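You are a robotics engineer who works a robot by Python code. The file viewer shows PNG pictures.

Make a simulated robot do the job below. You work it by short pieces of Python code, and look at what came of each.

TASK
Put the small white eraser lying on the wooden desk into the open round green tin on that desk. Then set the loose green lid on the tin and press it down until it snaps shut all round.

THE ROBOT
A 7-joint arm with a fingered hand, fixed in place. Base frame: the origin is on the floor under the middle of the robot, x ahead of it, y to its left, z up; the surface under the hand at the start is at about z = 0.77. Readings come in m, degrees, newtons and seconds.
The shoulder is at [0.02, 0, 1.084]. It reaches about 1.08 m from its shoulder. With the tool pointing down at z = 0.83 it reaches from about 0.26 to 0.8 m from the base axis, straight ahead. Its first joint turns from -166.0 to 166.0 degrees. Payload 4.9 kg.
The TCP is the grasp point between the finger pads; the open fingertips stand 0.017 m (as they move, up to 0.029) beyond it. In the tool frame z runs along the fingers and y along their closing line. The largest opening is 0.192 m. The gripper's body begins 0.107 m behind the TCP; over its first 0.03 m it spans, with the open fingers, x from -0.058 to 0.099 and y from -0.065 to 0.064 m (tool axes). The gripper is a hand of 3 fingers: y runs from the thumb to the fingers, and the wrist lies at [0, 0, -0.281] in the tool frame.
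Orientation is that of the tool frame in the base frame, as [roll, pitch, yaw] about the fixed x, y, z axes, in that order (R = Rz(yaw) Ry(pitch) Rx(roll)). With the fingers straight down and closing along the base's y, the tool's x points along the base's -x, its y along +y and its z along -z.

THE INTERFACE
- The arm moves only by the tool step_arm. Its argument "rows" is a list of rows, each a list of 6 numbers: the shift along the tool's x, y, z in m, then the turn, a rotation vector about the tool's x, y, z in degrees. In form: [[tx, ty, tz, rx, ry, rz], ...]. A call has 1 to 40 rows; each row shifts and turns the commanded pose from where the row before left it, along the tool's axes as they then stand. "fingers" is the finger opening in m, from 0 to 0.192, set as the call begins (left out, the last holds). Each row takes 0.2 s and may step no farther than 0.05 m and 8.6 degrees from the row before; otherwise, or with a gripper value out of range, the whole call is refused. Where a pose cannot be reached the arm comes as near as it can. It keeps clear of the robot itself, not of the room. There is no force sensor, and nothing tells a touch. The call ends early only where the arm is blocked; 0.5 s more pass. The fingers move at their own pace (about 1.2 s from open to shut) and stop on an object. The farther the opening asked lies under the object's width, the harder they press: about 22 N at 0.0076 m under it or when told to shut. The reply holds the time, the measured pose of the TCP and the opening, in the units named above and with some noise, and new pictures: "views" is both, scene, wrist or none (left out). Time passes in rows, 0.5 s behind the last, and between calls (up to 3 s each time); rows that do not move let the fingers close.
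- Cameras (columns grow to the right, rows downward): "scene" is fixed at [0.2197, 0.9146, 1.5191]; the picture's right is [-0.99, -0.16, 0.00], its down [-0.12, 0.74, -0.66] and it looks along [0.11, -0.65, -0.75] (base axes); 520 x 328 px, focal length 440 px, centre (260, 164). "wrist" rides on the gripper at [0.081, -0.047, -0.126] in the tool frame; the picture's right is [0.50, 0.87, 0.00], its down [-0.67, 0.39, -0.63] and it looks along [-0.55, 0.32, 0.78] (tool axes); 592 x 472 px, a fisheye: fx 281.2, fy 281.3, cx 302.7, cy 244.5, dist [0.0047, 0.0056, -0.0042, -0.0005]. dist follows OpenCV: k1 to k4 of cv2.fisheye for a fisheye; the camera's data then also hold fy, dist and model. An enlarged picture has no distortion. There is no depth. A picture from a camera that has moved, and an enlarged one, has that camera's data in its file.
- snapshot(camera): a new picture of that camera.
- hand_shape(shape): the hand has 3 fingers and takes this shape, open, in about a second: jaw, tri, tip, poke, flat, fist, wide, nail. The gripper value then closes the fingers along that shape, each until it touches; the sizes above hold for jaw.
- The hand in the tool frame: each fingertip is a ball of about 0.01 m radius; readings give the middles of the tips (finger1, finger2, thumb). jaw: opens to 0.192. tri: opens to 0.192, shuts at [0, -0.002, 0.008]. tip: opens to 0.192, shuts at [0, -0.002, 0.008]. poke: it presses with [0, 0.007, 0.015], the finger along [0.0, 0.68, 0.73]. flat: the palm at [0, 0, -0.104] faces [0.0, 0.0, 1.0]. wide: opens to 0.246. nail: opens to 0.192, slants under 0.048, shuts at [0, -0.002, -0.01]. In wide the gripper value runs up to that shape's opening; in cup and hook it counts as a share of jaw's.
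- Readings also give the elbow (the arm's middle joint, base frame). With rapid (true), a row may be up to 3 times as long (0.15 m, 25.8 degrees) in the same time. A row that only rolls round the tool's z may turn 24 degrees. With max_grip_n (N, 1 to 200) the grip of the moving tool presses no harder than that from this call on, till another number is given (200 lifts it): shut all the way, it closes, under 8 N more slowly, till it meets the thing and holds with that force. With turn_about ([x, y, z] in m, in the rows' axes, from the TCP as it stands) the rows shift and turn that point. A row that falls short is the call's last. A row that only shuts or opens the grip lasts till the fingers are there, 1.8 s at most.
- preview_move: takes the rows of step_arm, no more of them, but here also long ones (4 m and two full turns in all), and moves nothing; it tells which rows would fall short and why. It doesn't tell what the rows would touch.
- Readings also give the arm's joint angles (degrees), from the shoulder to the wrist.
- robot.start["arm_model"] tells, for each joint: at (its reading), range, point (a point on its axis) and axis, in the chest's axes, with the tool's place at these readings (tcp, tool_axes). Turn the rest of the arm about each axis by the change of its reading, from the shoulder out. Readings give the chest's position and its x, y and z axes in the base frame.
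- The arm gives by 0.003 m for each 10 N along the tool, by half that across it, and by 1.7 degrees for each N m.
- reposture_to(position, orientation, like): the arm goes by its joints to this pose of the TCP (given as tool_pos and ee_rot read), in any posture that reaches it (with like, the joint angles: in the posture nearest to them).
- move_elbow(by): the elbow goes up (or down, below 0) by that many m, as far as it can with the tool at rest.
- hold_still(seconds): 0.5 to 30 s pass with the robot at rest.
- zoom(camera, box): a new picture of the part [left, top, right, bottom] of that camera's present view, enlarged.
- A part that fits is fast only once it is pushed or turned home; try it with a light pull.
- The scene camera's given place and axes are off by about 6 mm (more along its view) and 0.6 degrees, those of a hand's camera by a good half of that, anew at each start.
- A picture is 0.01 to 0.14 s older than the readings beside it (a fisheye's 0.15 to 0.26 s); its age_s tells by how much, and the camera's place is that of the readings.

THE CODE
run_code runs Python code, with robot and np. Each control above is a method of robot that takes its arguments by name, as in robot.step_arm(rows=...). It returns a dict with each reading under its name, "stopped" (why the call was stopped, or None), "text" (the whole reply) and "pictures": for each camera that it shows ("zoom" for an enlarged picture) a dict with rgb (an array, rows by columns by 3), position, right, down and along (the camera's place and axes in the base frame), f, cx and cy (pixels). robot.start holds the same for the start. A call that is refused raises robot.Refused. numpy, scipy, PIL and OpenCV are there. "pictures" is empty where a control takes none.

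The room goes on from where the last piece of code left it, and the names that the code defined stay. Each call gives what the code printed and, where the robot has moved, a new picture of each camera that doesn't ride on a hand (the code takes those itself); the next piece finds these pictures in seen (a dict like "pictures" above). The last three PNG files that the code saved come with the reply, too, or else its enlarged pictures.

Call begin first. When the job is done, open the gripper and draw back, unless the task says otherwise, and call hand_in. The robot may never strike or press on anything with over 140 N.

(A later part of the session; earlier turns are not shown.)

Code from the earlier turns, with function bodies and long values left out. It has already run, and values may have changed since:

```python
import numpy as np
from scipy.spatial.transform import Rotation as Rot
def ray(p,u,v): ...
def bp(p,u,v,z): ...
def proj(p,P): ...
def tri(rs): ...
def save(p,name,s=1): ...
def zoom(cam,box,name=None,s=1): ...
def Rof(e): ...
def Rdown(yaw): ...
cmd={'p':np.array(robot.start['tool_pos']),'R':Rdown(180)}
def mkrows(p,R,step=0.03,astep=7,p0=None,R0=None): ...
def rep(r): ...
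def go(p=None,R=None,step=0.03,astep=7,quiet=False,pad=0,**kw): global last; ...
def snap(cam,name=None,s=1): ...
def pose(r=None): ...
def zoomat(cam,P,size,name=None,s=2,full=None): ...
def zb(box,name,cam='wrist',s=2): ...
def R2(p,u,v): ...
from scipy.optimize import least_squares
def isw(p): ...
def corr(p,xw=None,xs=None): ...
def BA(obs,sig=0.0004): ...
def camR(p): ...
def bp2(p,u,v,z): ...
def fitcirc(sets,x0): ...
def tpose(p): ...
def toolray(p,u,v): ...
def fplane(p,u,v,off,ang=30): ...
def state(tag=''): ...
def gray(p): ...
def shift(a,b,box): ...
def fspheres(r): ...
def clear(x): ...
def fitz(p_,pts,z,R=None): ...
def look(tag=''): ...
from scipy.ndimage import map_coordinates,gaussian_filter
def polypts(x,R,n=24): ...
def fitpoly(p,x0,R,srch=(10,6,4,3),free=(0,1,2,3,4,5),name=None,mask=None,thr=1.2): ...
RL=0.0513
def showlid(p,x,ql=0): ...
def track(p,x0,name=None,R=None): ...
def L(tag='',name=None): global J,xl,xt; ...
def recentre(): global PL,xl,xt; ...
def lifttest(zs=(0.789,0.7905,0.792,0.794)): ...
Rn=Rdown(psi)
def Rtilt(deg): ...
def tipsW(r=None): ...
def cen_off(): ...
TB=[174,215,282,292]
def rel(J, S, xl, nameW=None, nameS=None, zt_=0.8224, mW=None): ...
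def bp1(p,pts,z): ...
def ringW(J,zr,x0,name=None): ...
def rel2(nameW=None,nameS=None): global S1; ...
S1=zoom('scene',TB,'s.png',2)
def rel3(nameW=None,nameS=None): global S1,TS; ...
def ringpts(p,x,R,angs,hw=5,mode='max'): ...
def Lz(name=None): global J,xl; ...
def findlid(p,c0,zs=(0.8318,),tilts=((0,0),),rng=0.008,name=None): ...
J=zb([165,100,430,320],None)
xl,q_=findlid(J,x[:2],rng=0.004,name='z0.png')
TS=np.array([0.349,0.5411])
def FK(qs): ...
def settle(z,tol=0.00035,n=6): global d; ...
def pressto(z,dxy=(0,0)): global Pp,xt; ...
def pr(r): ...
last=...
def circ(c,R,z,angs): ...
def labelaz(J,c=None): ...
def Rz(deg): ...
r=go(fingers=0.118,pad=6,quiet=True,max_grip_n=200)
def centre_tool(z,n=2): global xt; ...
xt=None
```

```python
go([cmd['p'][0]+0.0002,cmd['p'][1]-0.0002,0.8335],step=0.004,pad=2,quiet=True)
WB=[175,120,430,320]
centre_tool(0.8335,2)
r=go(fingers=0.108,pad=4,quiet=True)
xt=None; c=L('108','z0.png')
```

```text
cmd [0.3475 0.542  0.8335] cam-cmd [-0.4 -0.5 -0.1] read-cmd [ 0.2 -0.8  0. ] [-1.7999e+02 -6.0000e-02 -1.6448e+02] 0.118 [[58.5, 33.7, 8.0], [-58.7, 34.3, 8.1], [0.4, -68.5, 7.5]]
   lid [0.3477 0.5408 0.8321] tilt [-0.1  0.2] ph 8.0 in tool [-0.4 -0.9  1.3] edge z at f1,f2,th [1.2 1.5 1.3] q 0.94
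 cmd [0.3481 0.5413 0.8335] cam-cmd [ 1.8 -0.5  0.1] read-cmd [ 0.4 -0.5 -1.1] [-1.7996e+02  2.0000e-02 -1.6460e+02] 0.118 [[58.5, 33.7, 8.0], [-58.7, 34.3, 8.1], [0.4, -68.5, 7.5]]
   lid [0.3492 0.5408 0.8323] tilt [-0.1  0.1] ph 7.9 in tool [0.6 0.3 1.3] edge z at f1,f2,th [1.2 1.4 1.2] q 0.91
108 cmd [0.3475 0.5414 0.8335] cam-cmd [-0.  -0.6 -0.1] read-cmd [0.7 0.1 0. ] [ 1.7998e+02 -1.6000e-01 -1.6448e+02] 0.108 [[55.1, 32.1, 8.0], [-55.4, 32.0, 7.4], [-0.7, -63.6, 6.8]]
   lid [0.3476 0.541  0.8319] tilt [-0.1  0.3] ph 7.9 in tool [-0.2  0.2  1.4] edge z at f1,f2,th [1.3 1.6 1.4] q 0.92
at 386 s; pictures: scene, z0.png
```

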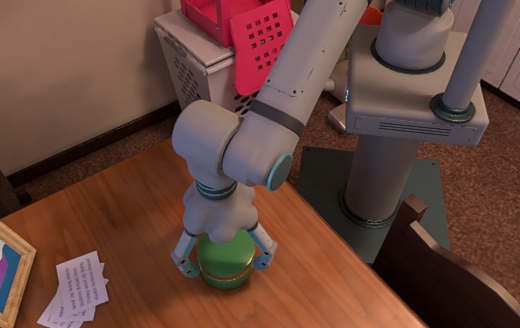

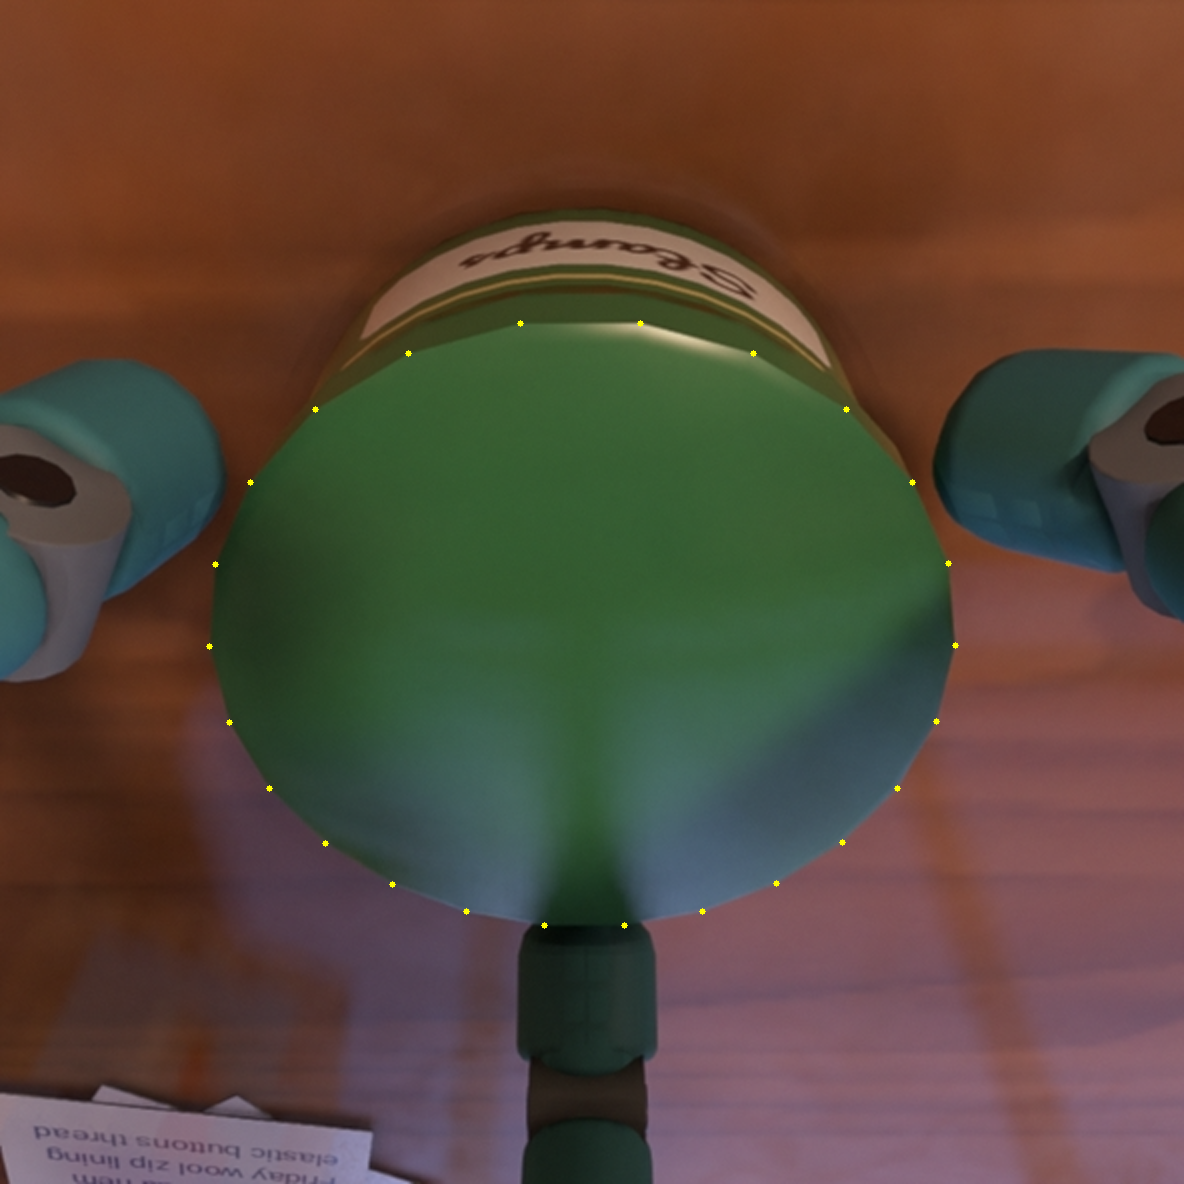

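```python
r=go(fingers=0.0995,pad=5,quiet=True)
xt=None; c=L('grip')
go([cmd['p'][0],cmd['p'][1],0.8355],step=0.001,pad=2,quiet=True)
dw,ds,d=rel3()
yawo=3.0
go(R=Rz(yawo)@Rn,astep=1.5,pad=1,quiet=True); xl[5]+=np.radians(3)
dw,ds,d=rel3('z0.png','s.png')
```

```text
grip cmd [0.3475 0.5414 0.8335] cam-cmd [-0.  -0.6 -0.1] read-cmd [ 0.7  0.1 -0.1] [ 1.7998e+02 -1.6000e-01 -1.6448e+02] 0.1013 [[52.4, 30.2, 7.5], [-52.2, 30.2, 8.2], [-0.5, -60.5, 7.2]]
   lid [0.3477 0.5416 0.832 ] tilt [-0.1  0.4] ph 8.0 in tool [-0.4  0.7  1.4] edge z at f1,f2,th [1.3 1.6 1.4] q 0.88
 cmd [0.3475 0.5414 0.8355] cam-cmd [ 1.  -0.4 -0.6] read-cmd [1.4 0.2 1. ] [-1.8000e+02  2.0000e-02 -1.6454e+02] 0.1014 [[51.1, 30.0, 7.0], [-52.2, 30.2, 8.2], [-0.5, -60.5, 7.2]]
   lid [0.3488 0.5417 0.8336] tilt [-0.1  0.2] ph 8.1 in tool [-0.5  0.6  1.3] edge z at f1,f2,th [1.1 1.5 1.3] q 0.88
   tin-lid: wrist [ 0.4 -0.2] 0.03 scene [0.2 1.5] 0.42 lateral [0.7 0.1] tin(scene) [0.349  0.5418]
 cmd [0.3475 0.5414 0.8355] cam-cmd [ 1.1  0.2 -0.7] read-cmd [ 2.6 -1.1 -1.5] [-1.7991e+02 -8.0000e-02 -1.6174e+02] 0.1014 [[51.1, 30.0, 7.0], [-52.2, 30.2, 8.2], [-0.5, -60.5, 7.2]]
   lid [0.3488 0.5423 0.8336] tilt [-0.2  0.3] ph 10.8 in tool [-0.5  0.6  1.3] edge z at f1,f2,th [1.  1.5 1.3] q 0.89
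   tin-lid: wrist [0.5 0.1] 0.04 scene [0.4 1.1] 0.47 lateral [0.7 0.2] tin(scene) [0.349  0.5418]
at 389 s; pictures: scene, z0.png, ring.png, s.png
```

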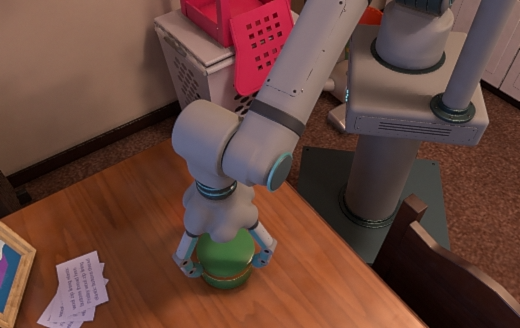

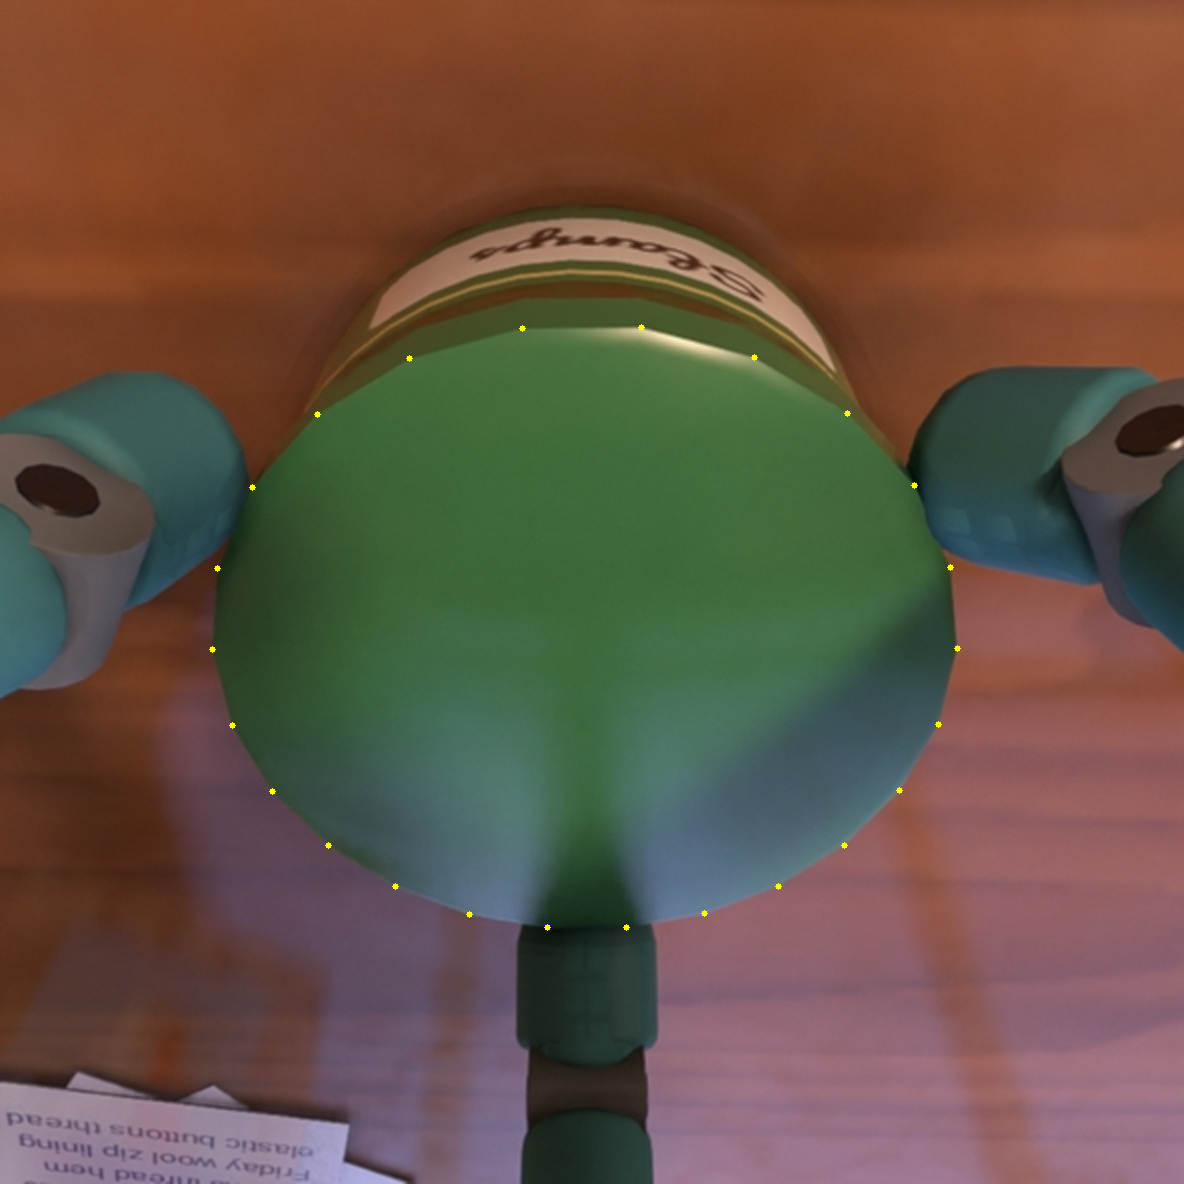

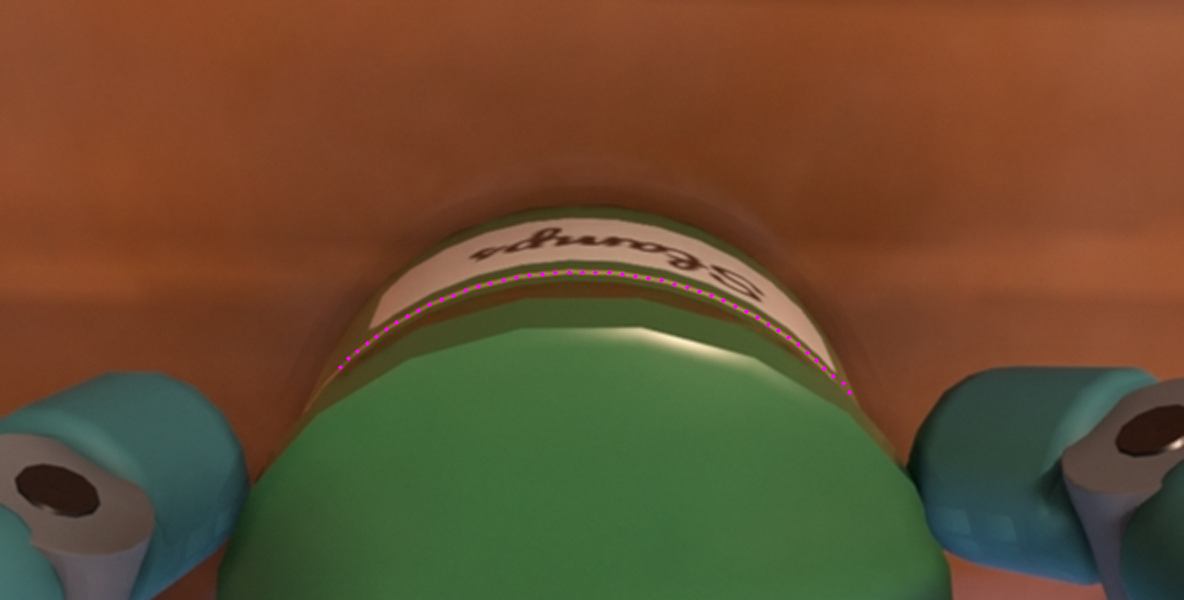

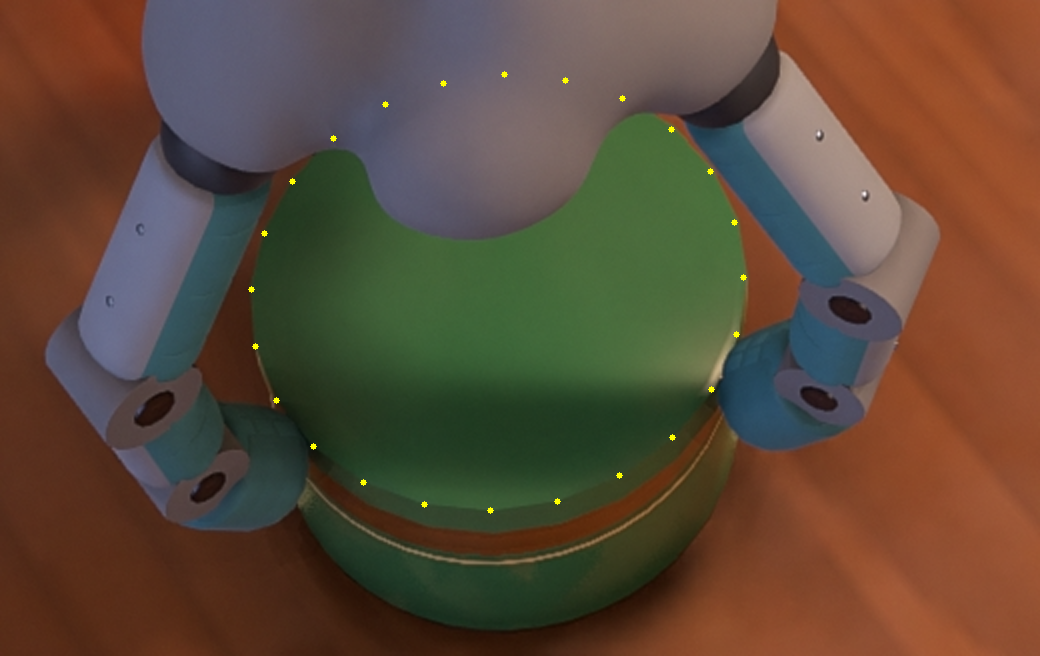

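```python
import io, contextlib
def meas(nameW=None,nameS=None,show=True):
    with contextlib.redirect_stdout(io.StringIO()):
        dw,ds,d_=rel3(nameW,nameS)
    v=corr(S1)['position'][:2]-TS; v/=np.linalg.norm(v)
    u=np.array(J['position'][:2])-xl[:2]; u/=np.linalg.norm(u)
    A=np.array([[1,0,0.3*u[0]],[0,1,0.3*u[1]],[.6,0,.6*0.57*v[0]],[0,.6,.6*0.57*v[1]]]); b=np.r_[dw,.6*ds]
    s=np.linalg.lstsq(A,b,rcond=None)[0]
    if show: print('  z %.4f d'%cmd['p'][2],np.round(s[:2]*1000,2),'h %.1f'%(s[2]*1000),'lidz %.4f'%xl[2],'tilt',np.round(np.degrees(xl[3:5]),1),'ph %.1f'%np.degrees(xl[5]),'tool',np.round(xt*1000,1),'lab',labelaz(J)[1],'TS',np.round(TS,4))
    return s[:2],s[2]
def tryyaw(a,zup=0.8352,zdn=0.8318,tries=2):
    global yawo
    go([cmd['p'][0],cmd['p'][1],zup],step=0.002,pad=1,quiet=True)
    go(R=Rz(a)@Rn,astep=2,pad=1,quiet=True); xl[5]+=np.radians(a-yawo); yawo=a
    print('yaw',a)
    for t in range(tries):
        for i in range(3):
            d,h=meas(show=False)
            if np.linalg.norm(d)<0.0003: break
            go([cmd['p'][0]+0.8*d[0],cmd['p'][1]+0.8*d[1],zup],pad=1,quiet=True)
        go([cmd['p'][0],cmd['p'][1],zdn],step=0.001,pad=1,quiet=True)
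        d,h=meas('z0.png','s.png')
        if np.linalg.norm(d)<0.00035 or h<-0.001 or t==tries-1: break
        go([cmd['p'][0]+0.5*d[0],cmd['p'][1]+0.5*d[1],zup],step=0.002,pad=1,quiet=True)
    return d,h
meas()
for a in (3,6):
    d,h=tryyaw(a,tries=3)
    if h<-0.001 or abs(xt[2])>0.003: break
```

```text
z 0.8355 d [0.75 0.34] h 1.3 lidz 0.8335 tilt [-0.2  0.3] ph 10.8 tool [-0.5  0.6  1.3] lab [182.8, 265.2] TS [0.349  0.5418]
yaw 3
  z 0.8318 d [-0.96 -0.46] h 0.3 lidz 0.8318 tilt [-0.   0.2] ph 10.7 tool [-0.5  0.4  0.8] lab [182.0, 264.2] TS [0.349  0.5418]
  z 0.8318 d [ 0.55 -0.08] h 0.3 lidz 0.8332 tilt [-0.1  0.1] ph 11.0 tool [-0.4  0.5  0.6] lab [181.8, 265.2] TS [0.3489 0.5419]
  z 0.8318 d [-0.09  0.49] h 0.3 lidz 0.8325 tilt [-0.   0.2] ph 10.8 tool [-0.3  0.4  0.7] lab [177.0, 263.0] TS [0.3492 0.542 ]
yaw 6
  z 0.8318 d [ 0.05 -0.62] h 0.6 lidz 0.8316 tilt [-0.2  0.2] ph 13.7 tool [-0.5  0.4  0.7] lab [178.5, 265.5] TS [0.3492 0.542 ]
  z 0.8318 d [0.52 0.47] h 0.4 lidz 0.8313 tilt [-0.2  0.1] ph 14.1 tool [-0.2  0.2  0.7] lab [181.0, 264.2] TS [0.3492 0.5421]
  z 0.8318 d [-0.05 -0.23] h 0.6 lidz 0.8305 tilt [-0.2  0.2] ph 14.0 tool [-0.2  0.4  0.5] lab [177.8, 264.8] TS [0.3491 0.5419]
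at 408 s; pictures: scene, z0.png, ring.png, s.png
```

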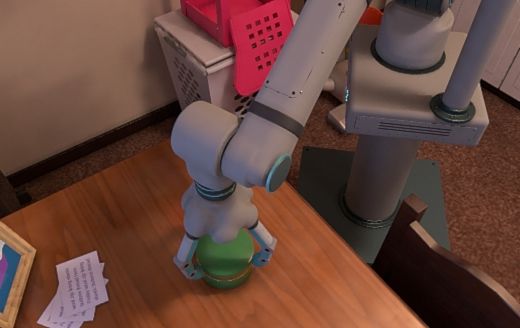

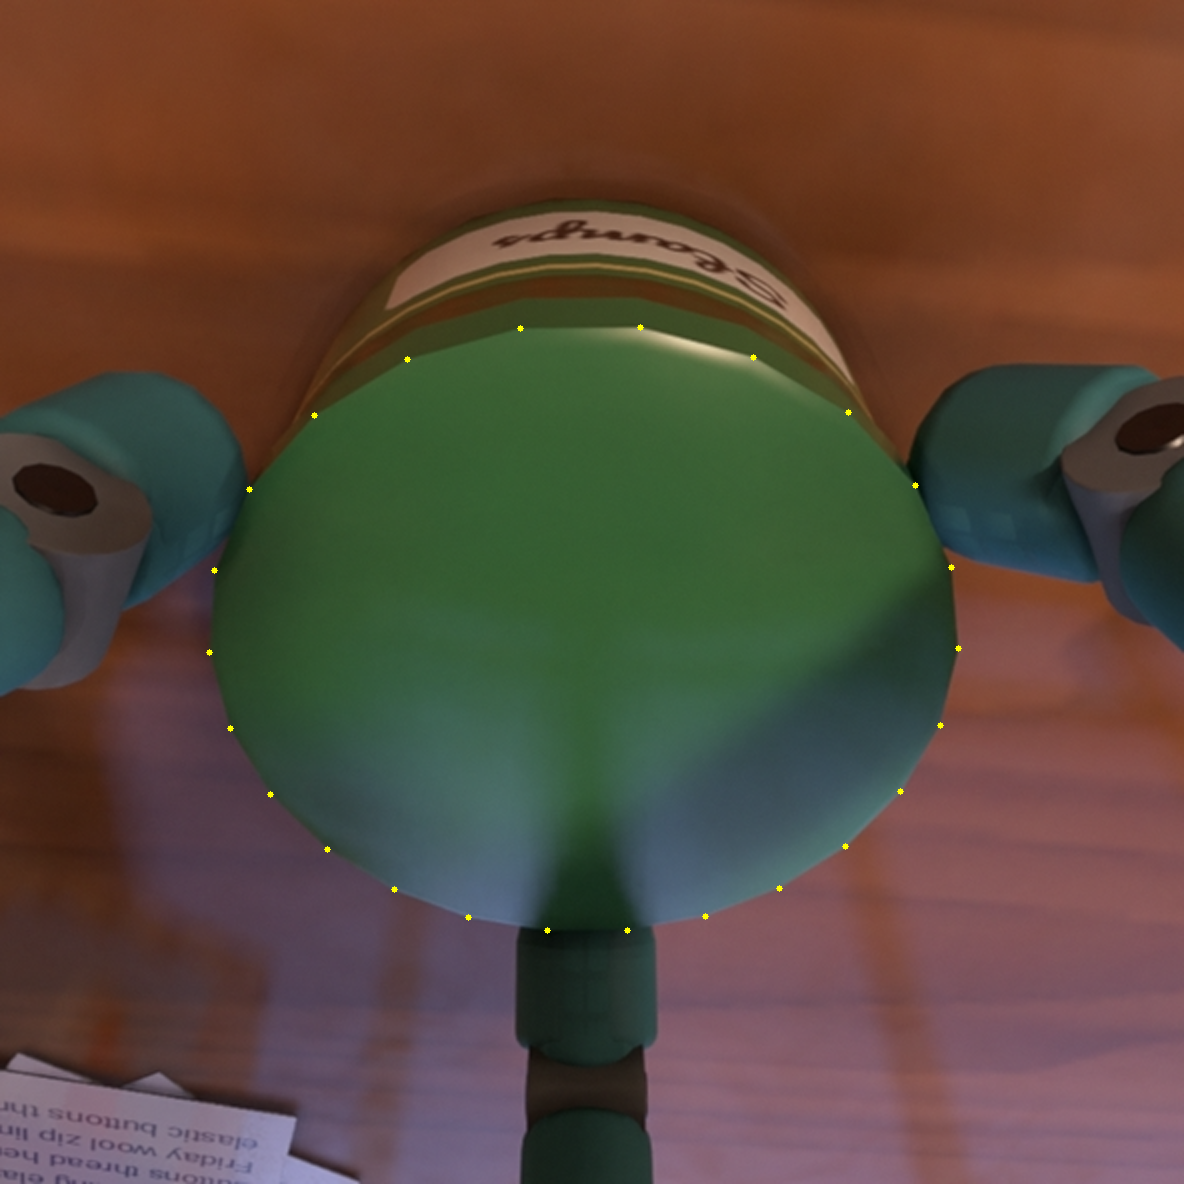

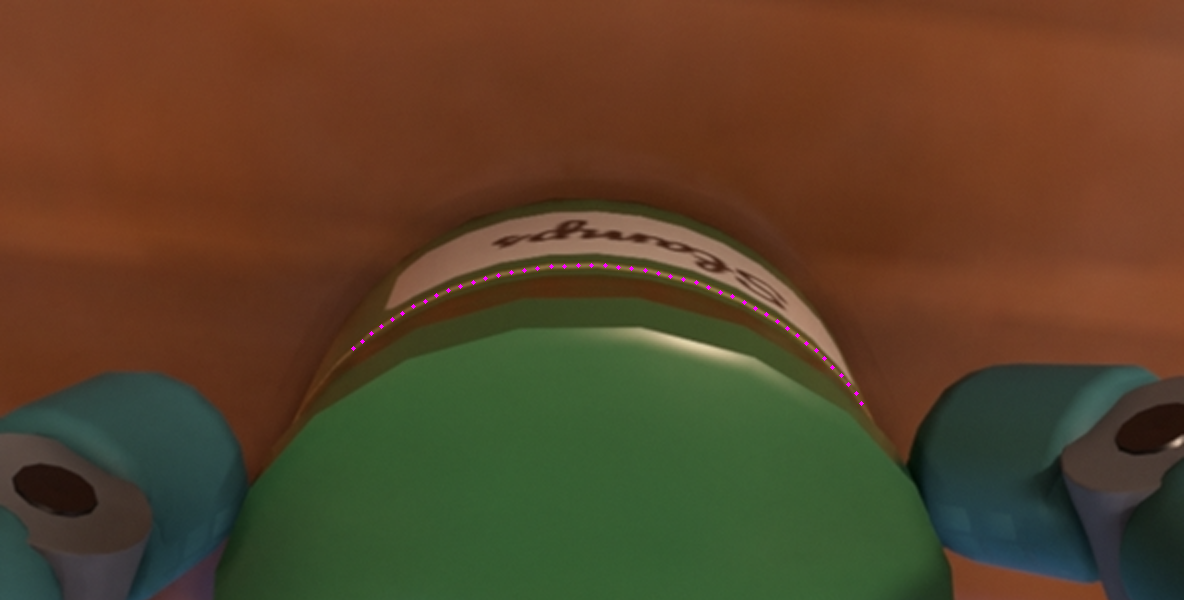

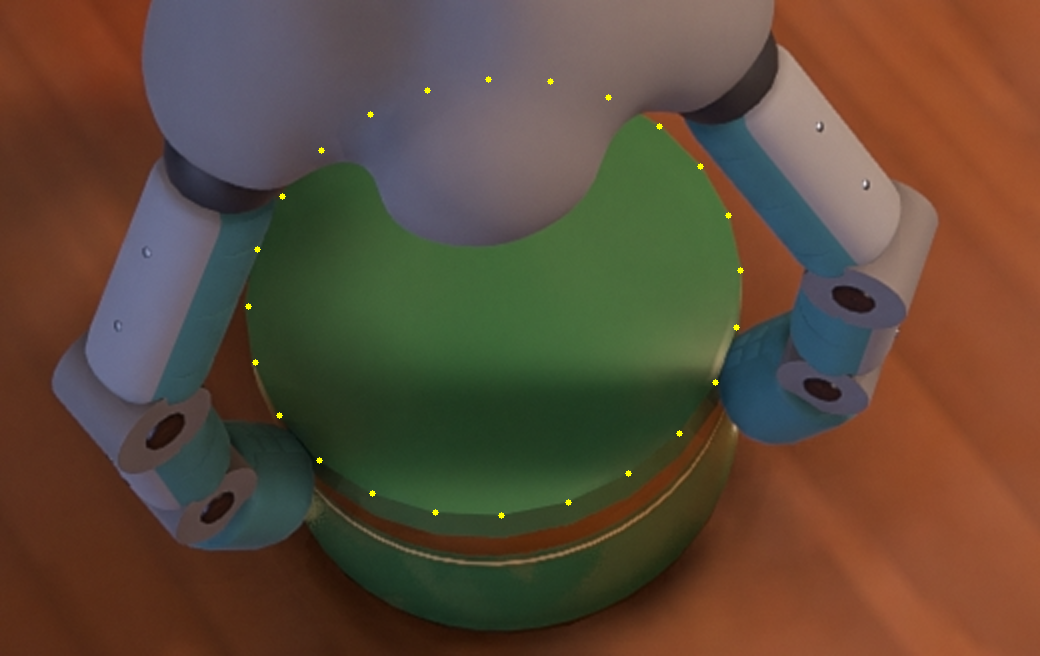

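```python
for a in (9,12,15,18):
    d,h=tryyaw(a,tries=2)
    if h<-0.001 or abs(xt[2])>0.003: break
```

```text
yaw 9
  z 0.8318 d [-1.07 -0.27] h 0.4 lidz 0.8309 tilt [-0.1  0.1] ph 17.1 tool [-0.1  0.3  0.1] lab [192.0, 264.0] TS [0.349 0.542]
  z 0.8318 d [ 0.35 -0.56] h 0.6 lidz 0.8320 tilt [-0.2  0.2] ph 16.9 tool [-0.2  0.5 -0.1] lab [181.2, 266.0] TS [0.349  0.5419]
yaw 12
  z 0.8318 d [-0.49 -0.22] h 0.7 lidz 0.8312 tilt [-0.2  0.1] ph 20.0 tool [-0.1  0.  -0.1] lab [184.0, 264.2] TS [0.3491 0.542 ]
  z 0.8318 d [-0.05 -0.12] h 0.6 lidz 0.8315 tilt [-0.2  0.2] ph 19.8 tool [-0.2  0.1 -0.4] lab [180.8, 264.8] TS [0.3492 0.5419]
yaw 15
  z 0.8318 d [ 0.59 -0.37] h 0.6 lidz 0.8318 tilt [-0.2  0.1] ph 22.9 tool [-0.1  0.1 -0.5] lab [187.5, 266.0] TS [0.3492 0.542 ]
  z 0.8318 d [ 0.05 -0.15] h 0.7 lidz 0.8312 tilt [-0.2  0.1] ph 22.8 tool [-0.7  0.4 -0.3] lab [183.8, 265.0] TS [0.3493 0.5419]
yaw 18
  z 0.8318 d [-0.08  0.17] h -2.6 lidz 0.8287 tilt [-0.2  0.2] ph 26.2 tool [-0.5  0.4 -0.3] lab [169.0, 265.0] TS [0.3488 0.5416]
at 432 s; pictures: scene, z0.png, ring.png, s.png
```

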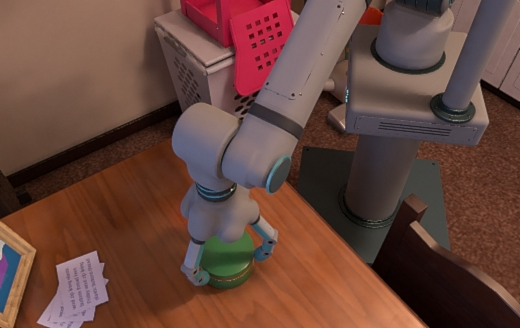

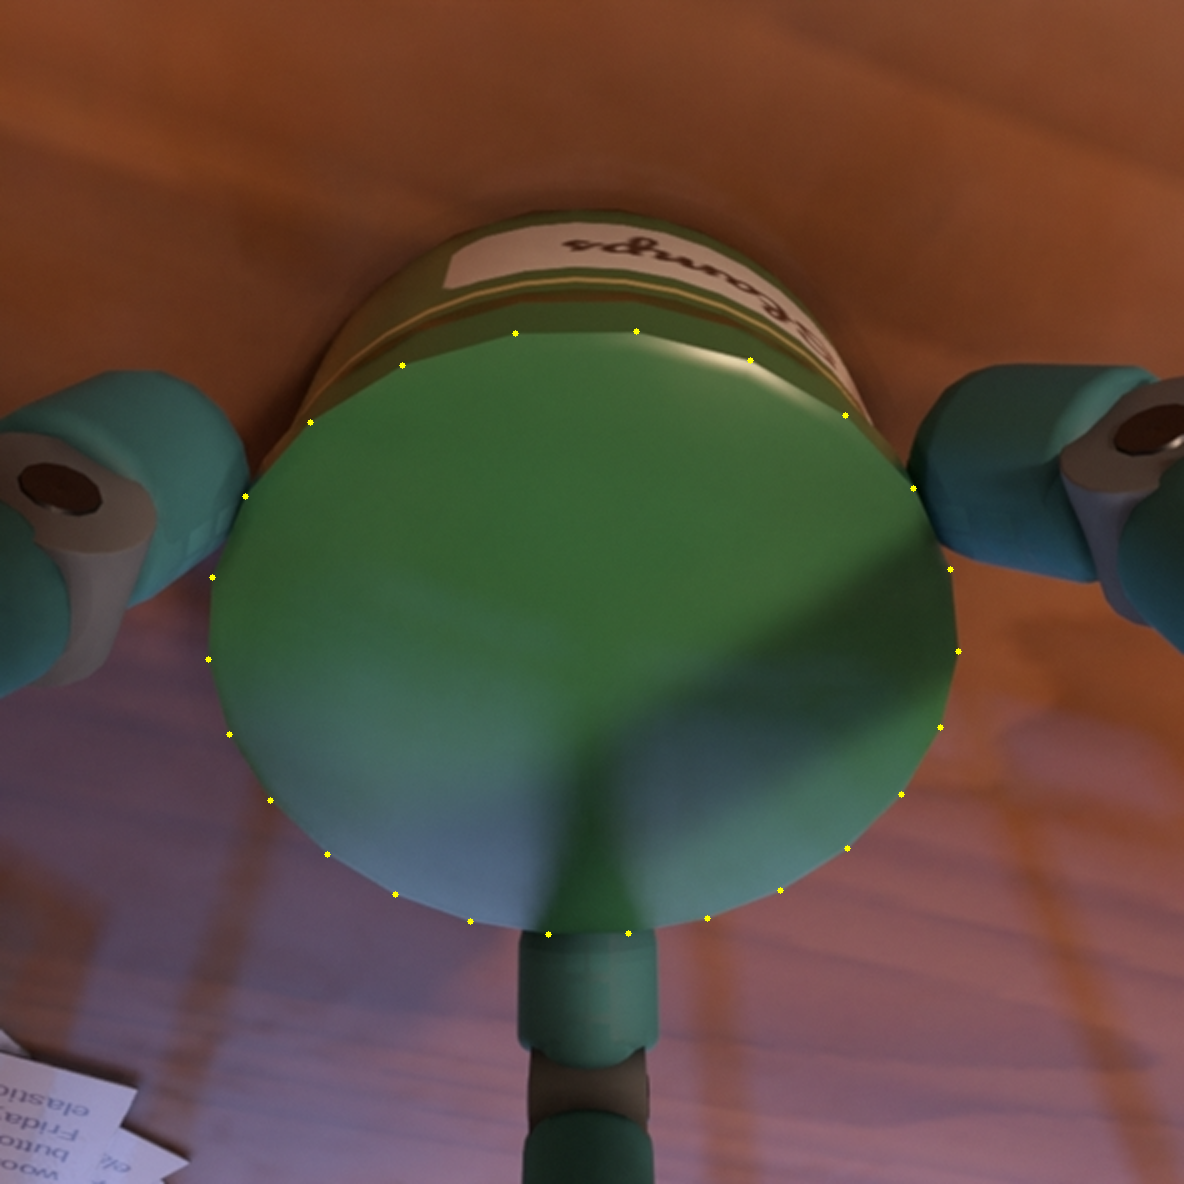

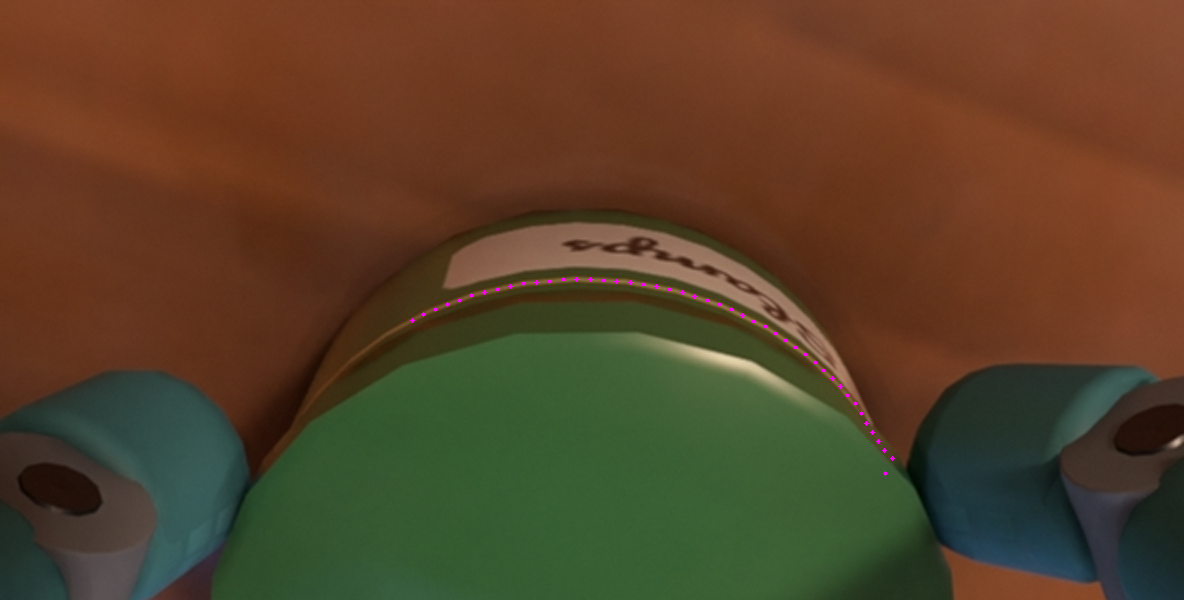

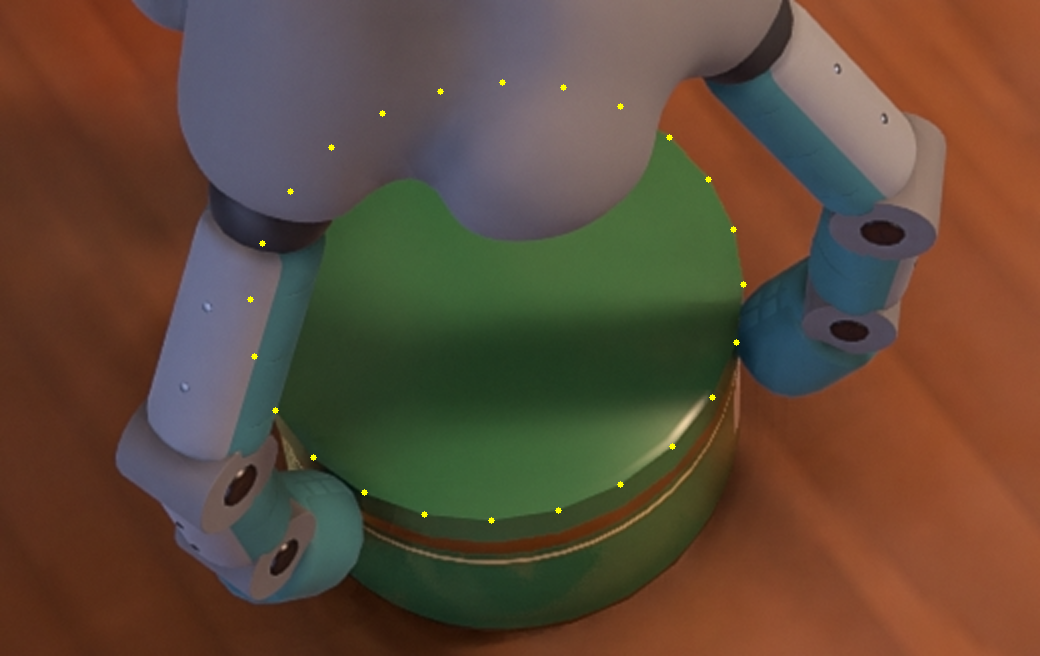

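```python
def rel3(nameW=None,nameS=None):
    global S1,TS
    c=L(name=nameW); S1=zoom('scene',TB)
    t_,e=ringW(J,xl[2]-0.0245-H0,xl[:2],name='ring.png')
    for hw in (3,2):
        pts=ringpts(S1,np.r_[TS,0.807],0.0497,np.radians(np.arange(85,150,3)),hw=hw); P_=bp1(S1,pts,0.807)
        TS=least_squares(lambda x:(np.hypot(*(P_-x).T)-0.0497)*1000,TS,loss='cauchy',f_scale=0.1).x
    x0=xl.copy(); x0[2]=0.8315+H0
    cand=[fitpoly(S1,np.r_[TS[0]+dx,TS[1]+dy,x0[2:]],RL,free=(0,1),srch=(6,4,2)) for dx in (-0.0005,0.0005) for dy in (-0.0005,0.0008)]
    best=max(cand,key=lambda t:t[1]); xs,qs=fitpoly(S1,best[0],RL,free=(0,1),srch=(2,),name=nameS)
    return t_-xl[:2],TS-xs[:2],None
meas0=meas
def meas(nameW=None,nameS=None):
    global H0
    d,h=meas0(nameW,nameS,show=False); H0+=h
    print('  z %.4f d'%cmd['p'][2],np.round(d*1000,2),'H %.1f'%(H0*1000),'lidz %.4f'%xl[2],'tilt',np.round(np.degrees(xl[3:5]),1),'ph %.1f'%np.degrees(xl[5]),'tool',np.round(xt*1000,1),'TS',np.round(TS,4),last['tool_pos'])
    return d,H0
H0=-0.0026
meas()
for z in (0.8303,0.8288):
    go([cmd['p'][0],cmd['p'][1],z],step=0.001,pad=2,quiet=True)
    meas('z0.png','s.png')
```

```text
z 0.8318 d [0.09 0.08] H -2.6 lidz 0.8287 tilt [-0.3  0.3] ph 26.3 tool [-0.5  0.4 -0.3] TS [0.3488 0.5416] [0.3491, 0.5411, 0.8267]
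  z 0.8303 d [-0.19  0.08] H -3.4 lidz 0.8274 tilt [-0.1  0.4] ph 26.1 tool [-0.4  0.4 -0.3] TS [0.3489 0.5415] [0.3489, 0.5416, 0.8276]
  z 0.8288 d [-0.22  0.11] H -5.1 lidz 0.8269 tilt [-0.2  0.3] ph 26.1 tool [-0.4  0.4 -0.2] TS [0.3489 0.5415] [0.3482, 0.5413, 0.8258]
at 434 s; pictures: scene, z0.png, ring.png, s.png
```

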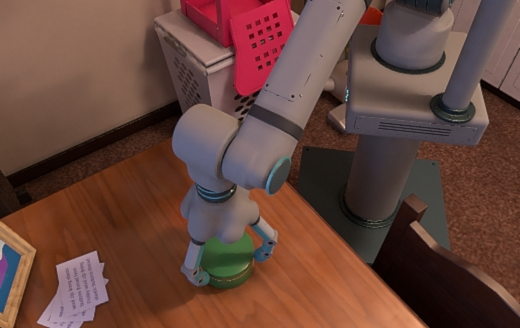

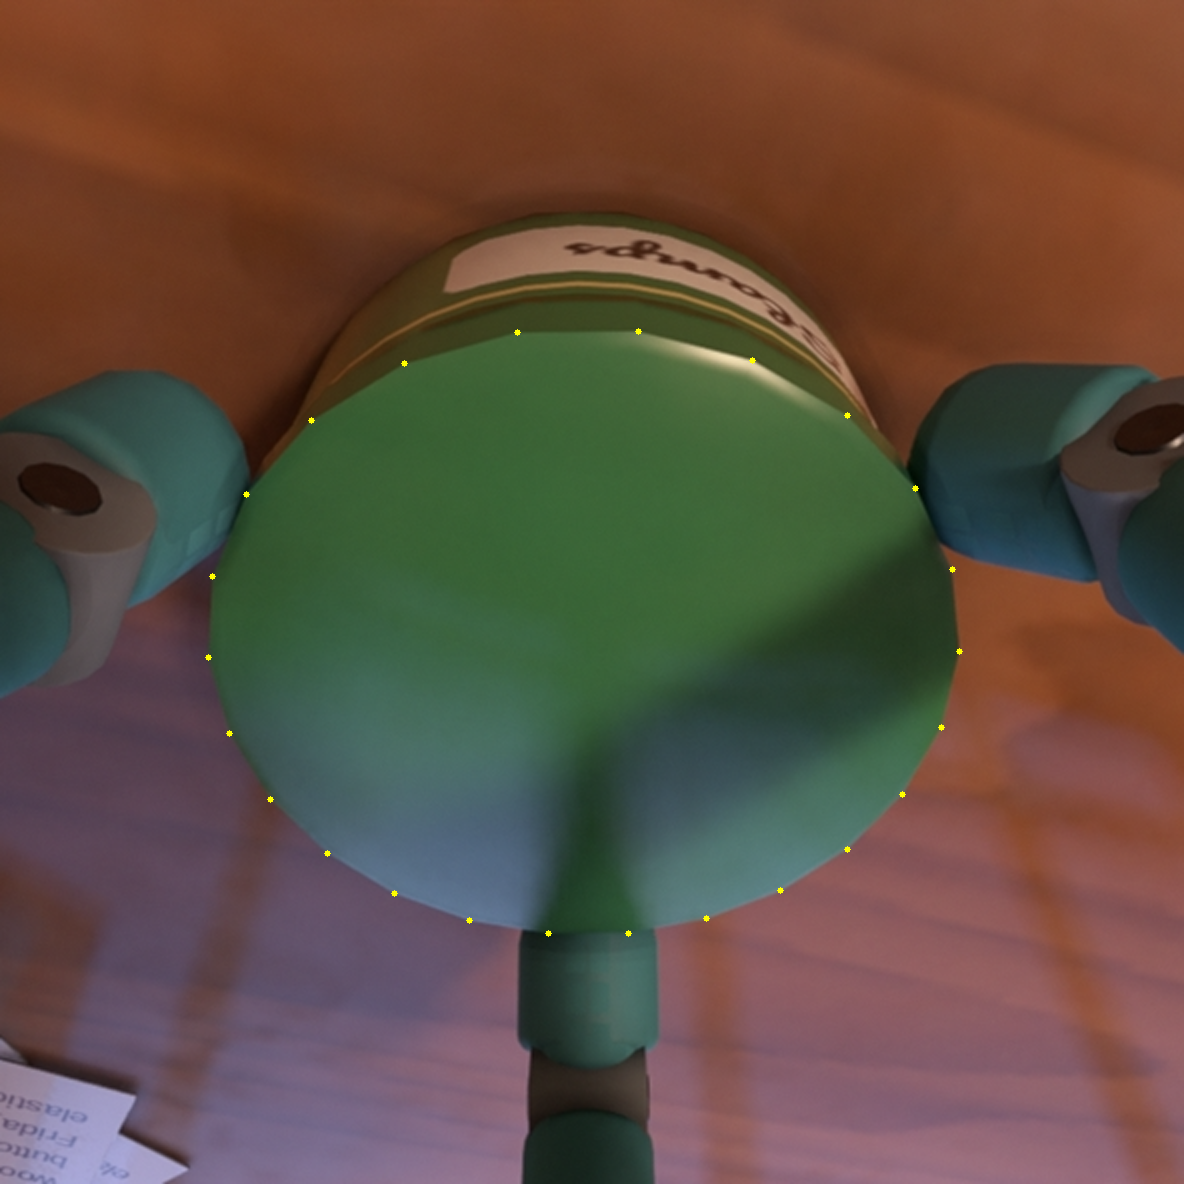

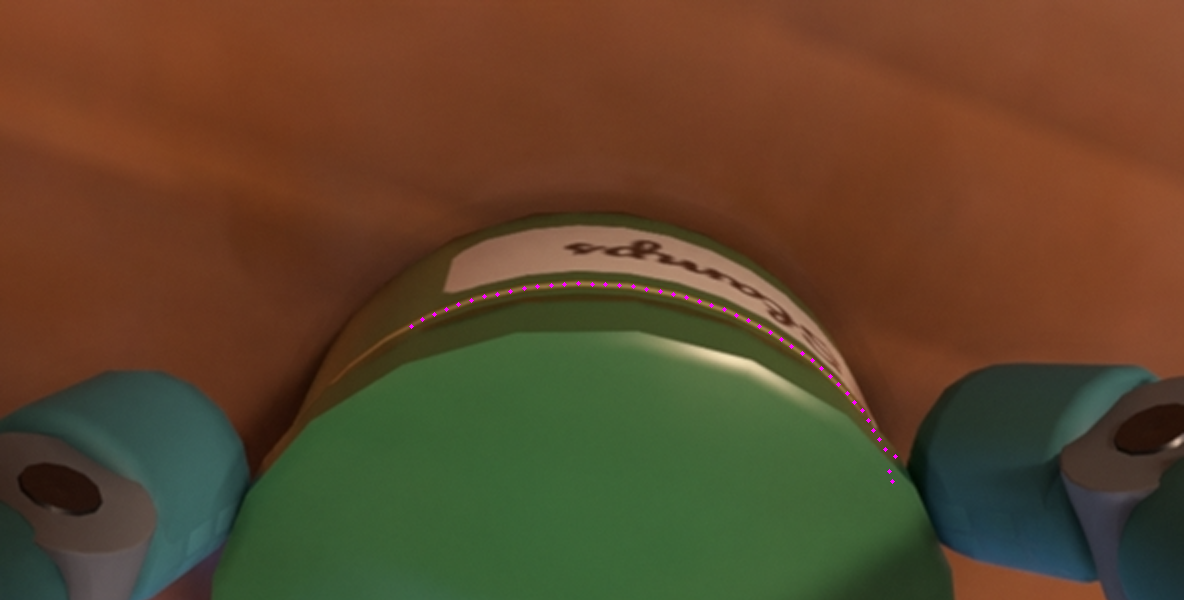

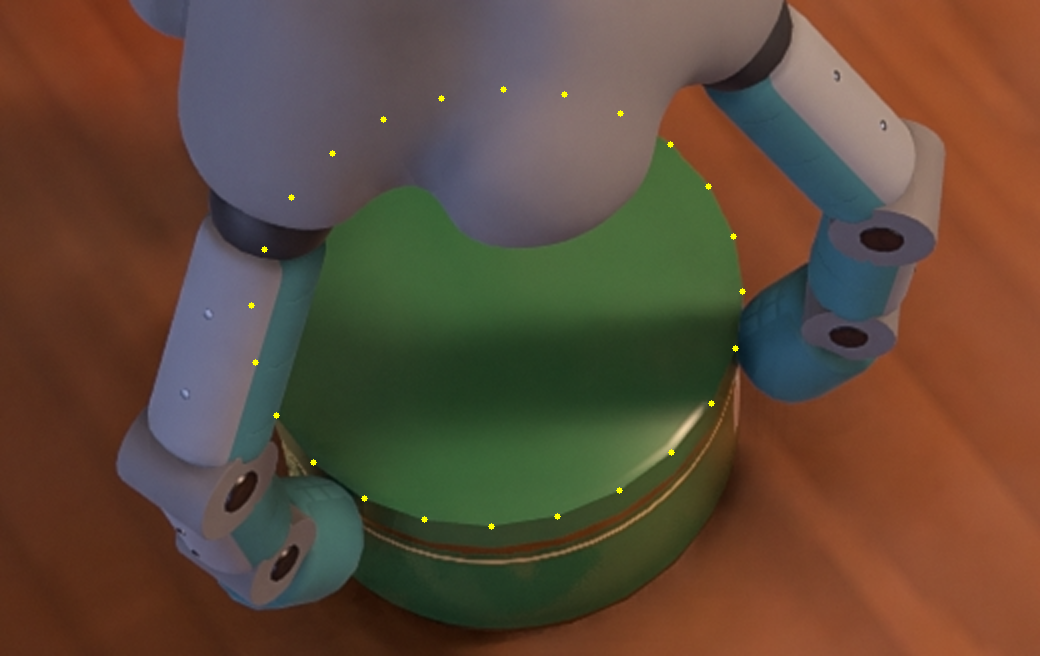

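```python
for z in (0.8273,0.8258):
    go([cmd['p'][0],cmd['p'][1],z],step=0.001,pad=2,quiet=True)
    meas('z0.png','s.png')
```

```text
z 0.8273 d [-0.16  0.02] H -6.7 lidz 0.8251 tilt [-0.2  0.2] ph 26.3 tool [-0.4  0.4 -0.3] TS [0.3489 0.5416] [0.3487, 0.5414, 0.8251]
  z 0.8258 d [-0.15 -0.04] H -7.3 lidz 0.8257 tilt [-0.2  0.3] ph 25.6 tool [-0.7  0.6 -0.7] TS [0.3492 0.5422] [0.3484, 0.5427, 0.8236]
at 436 s; pictures: scene, z0.png, ring.png, s.png
```

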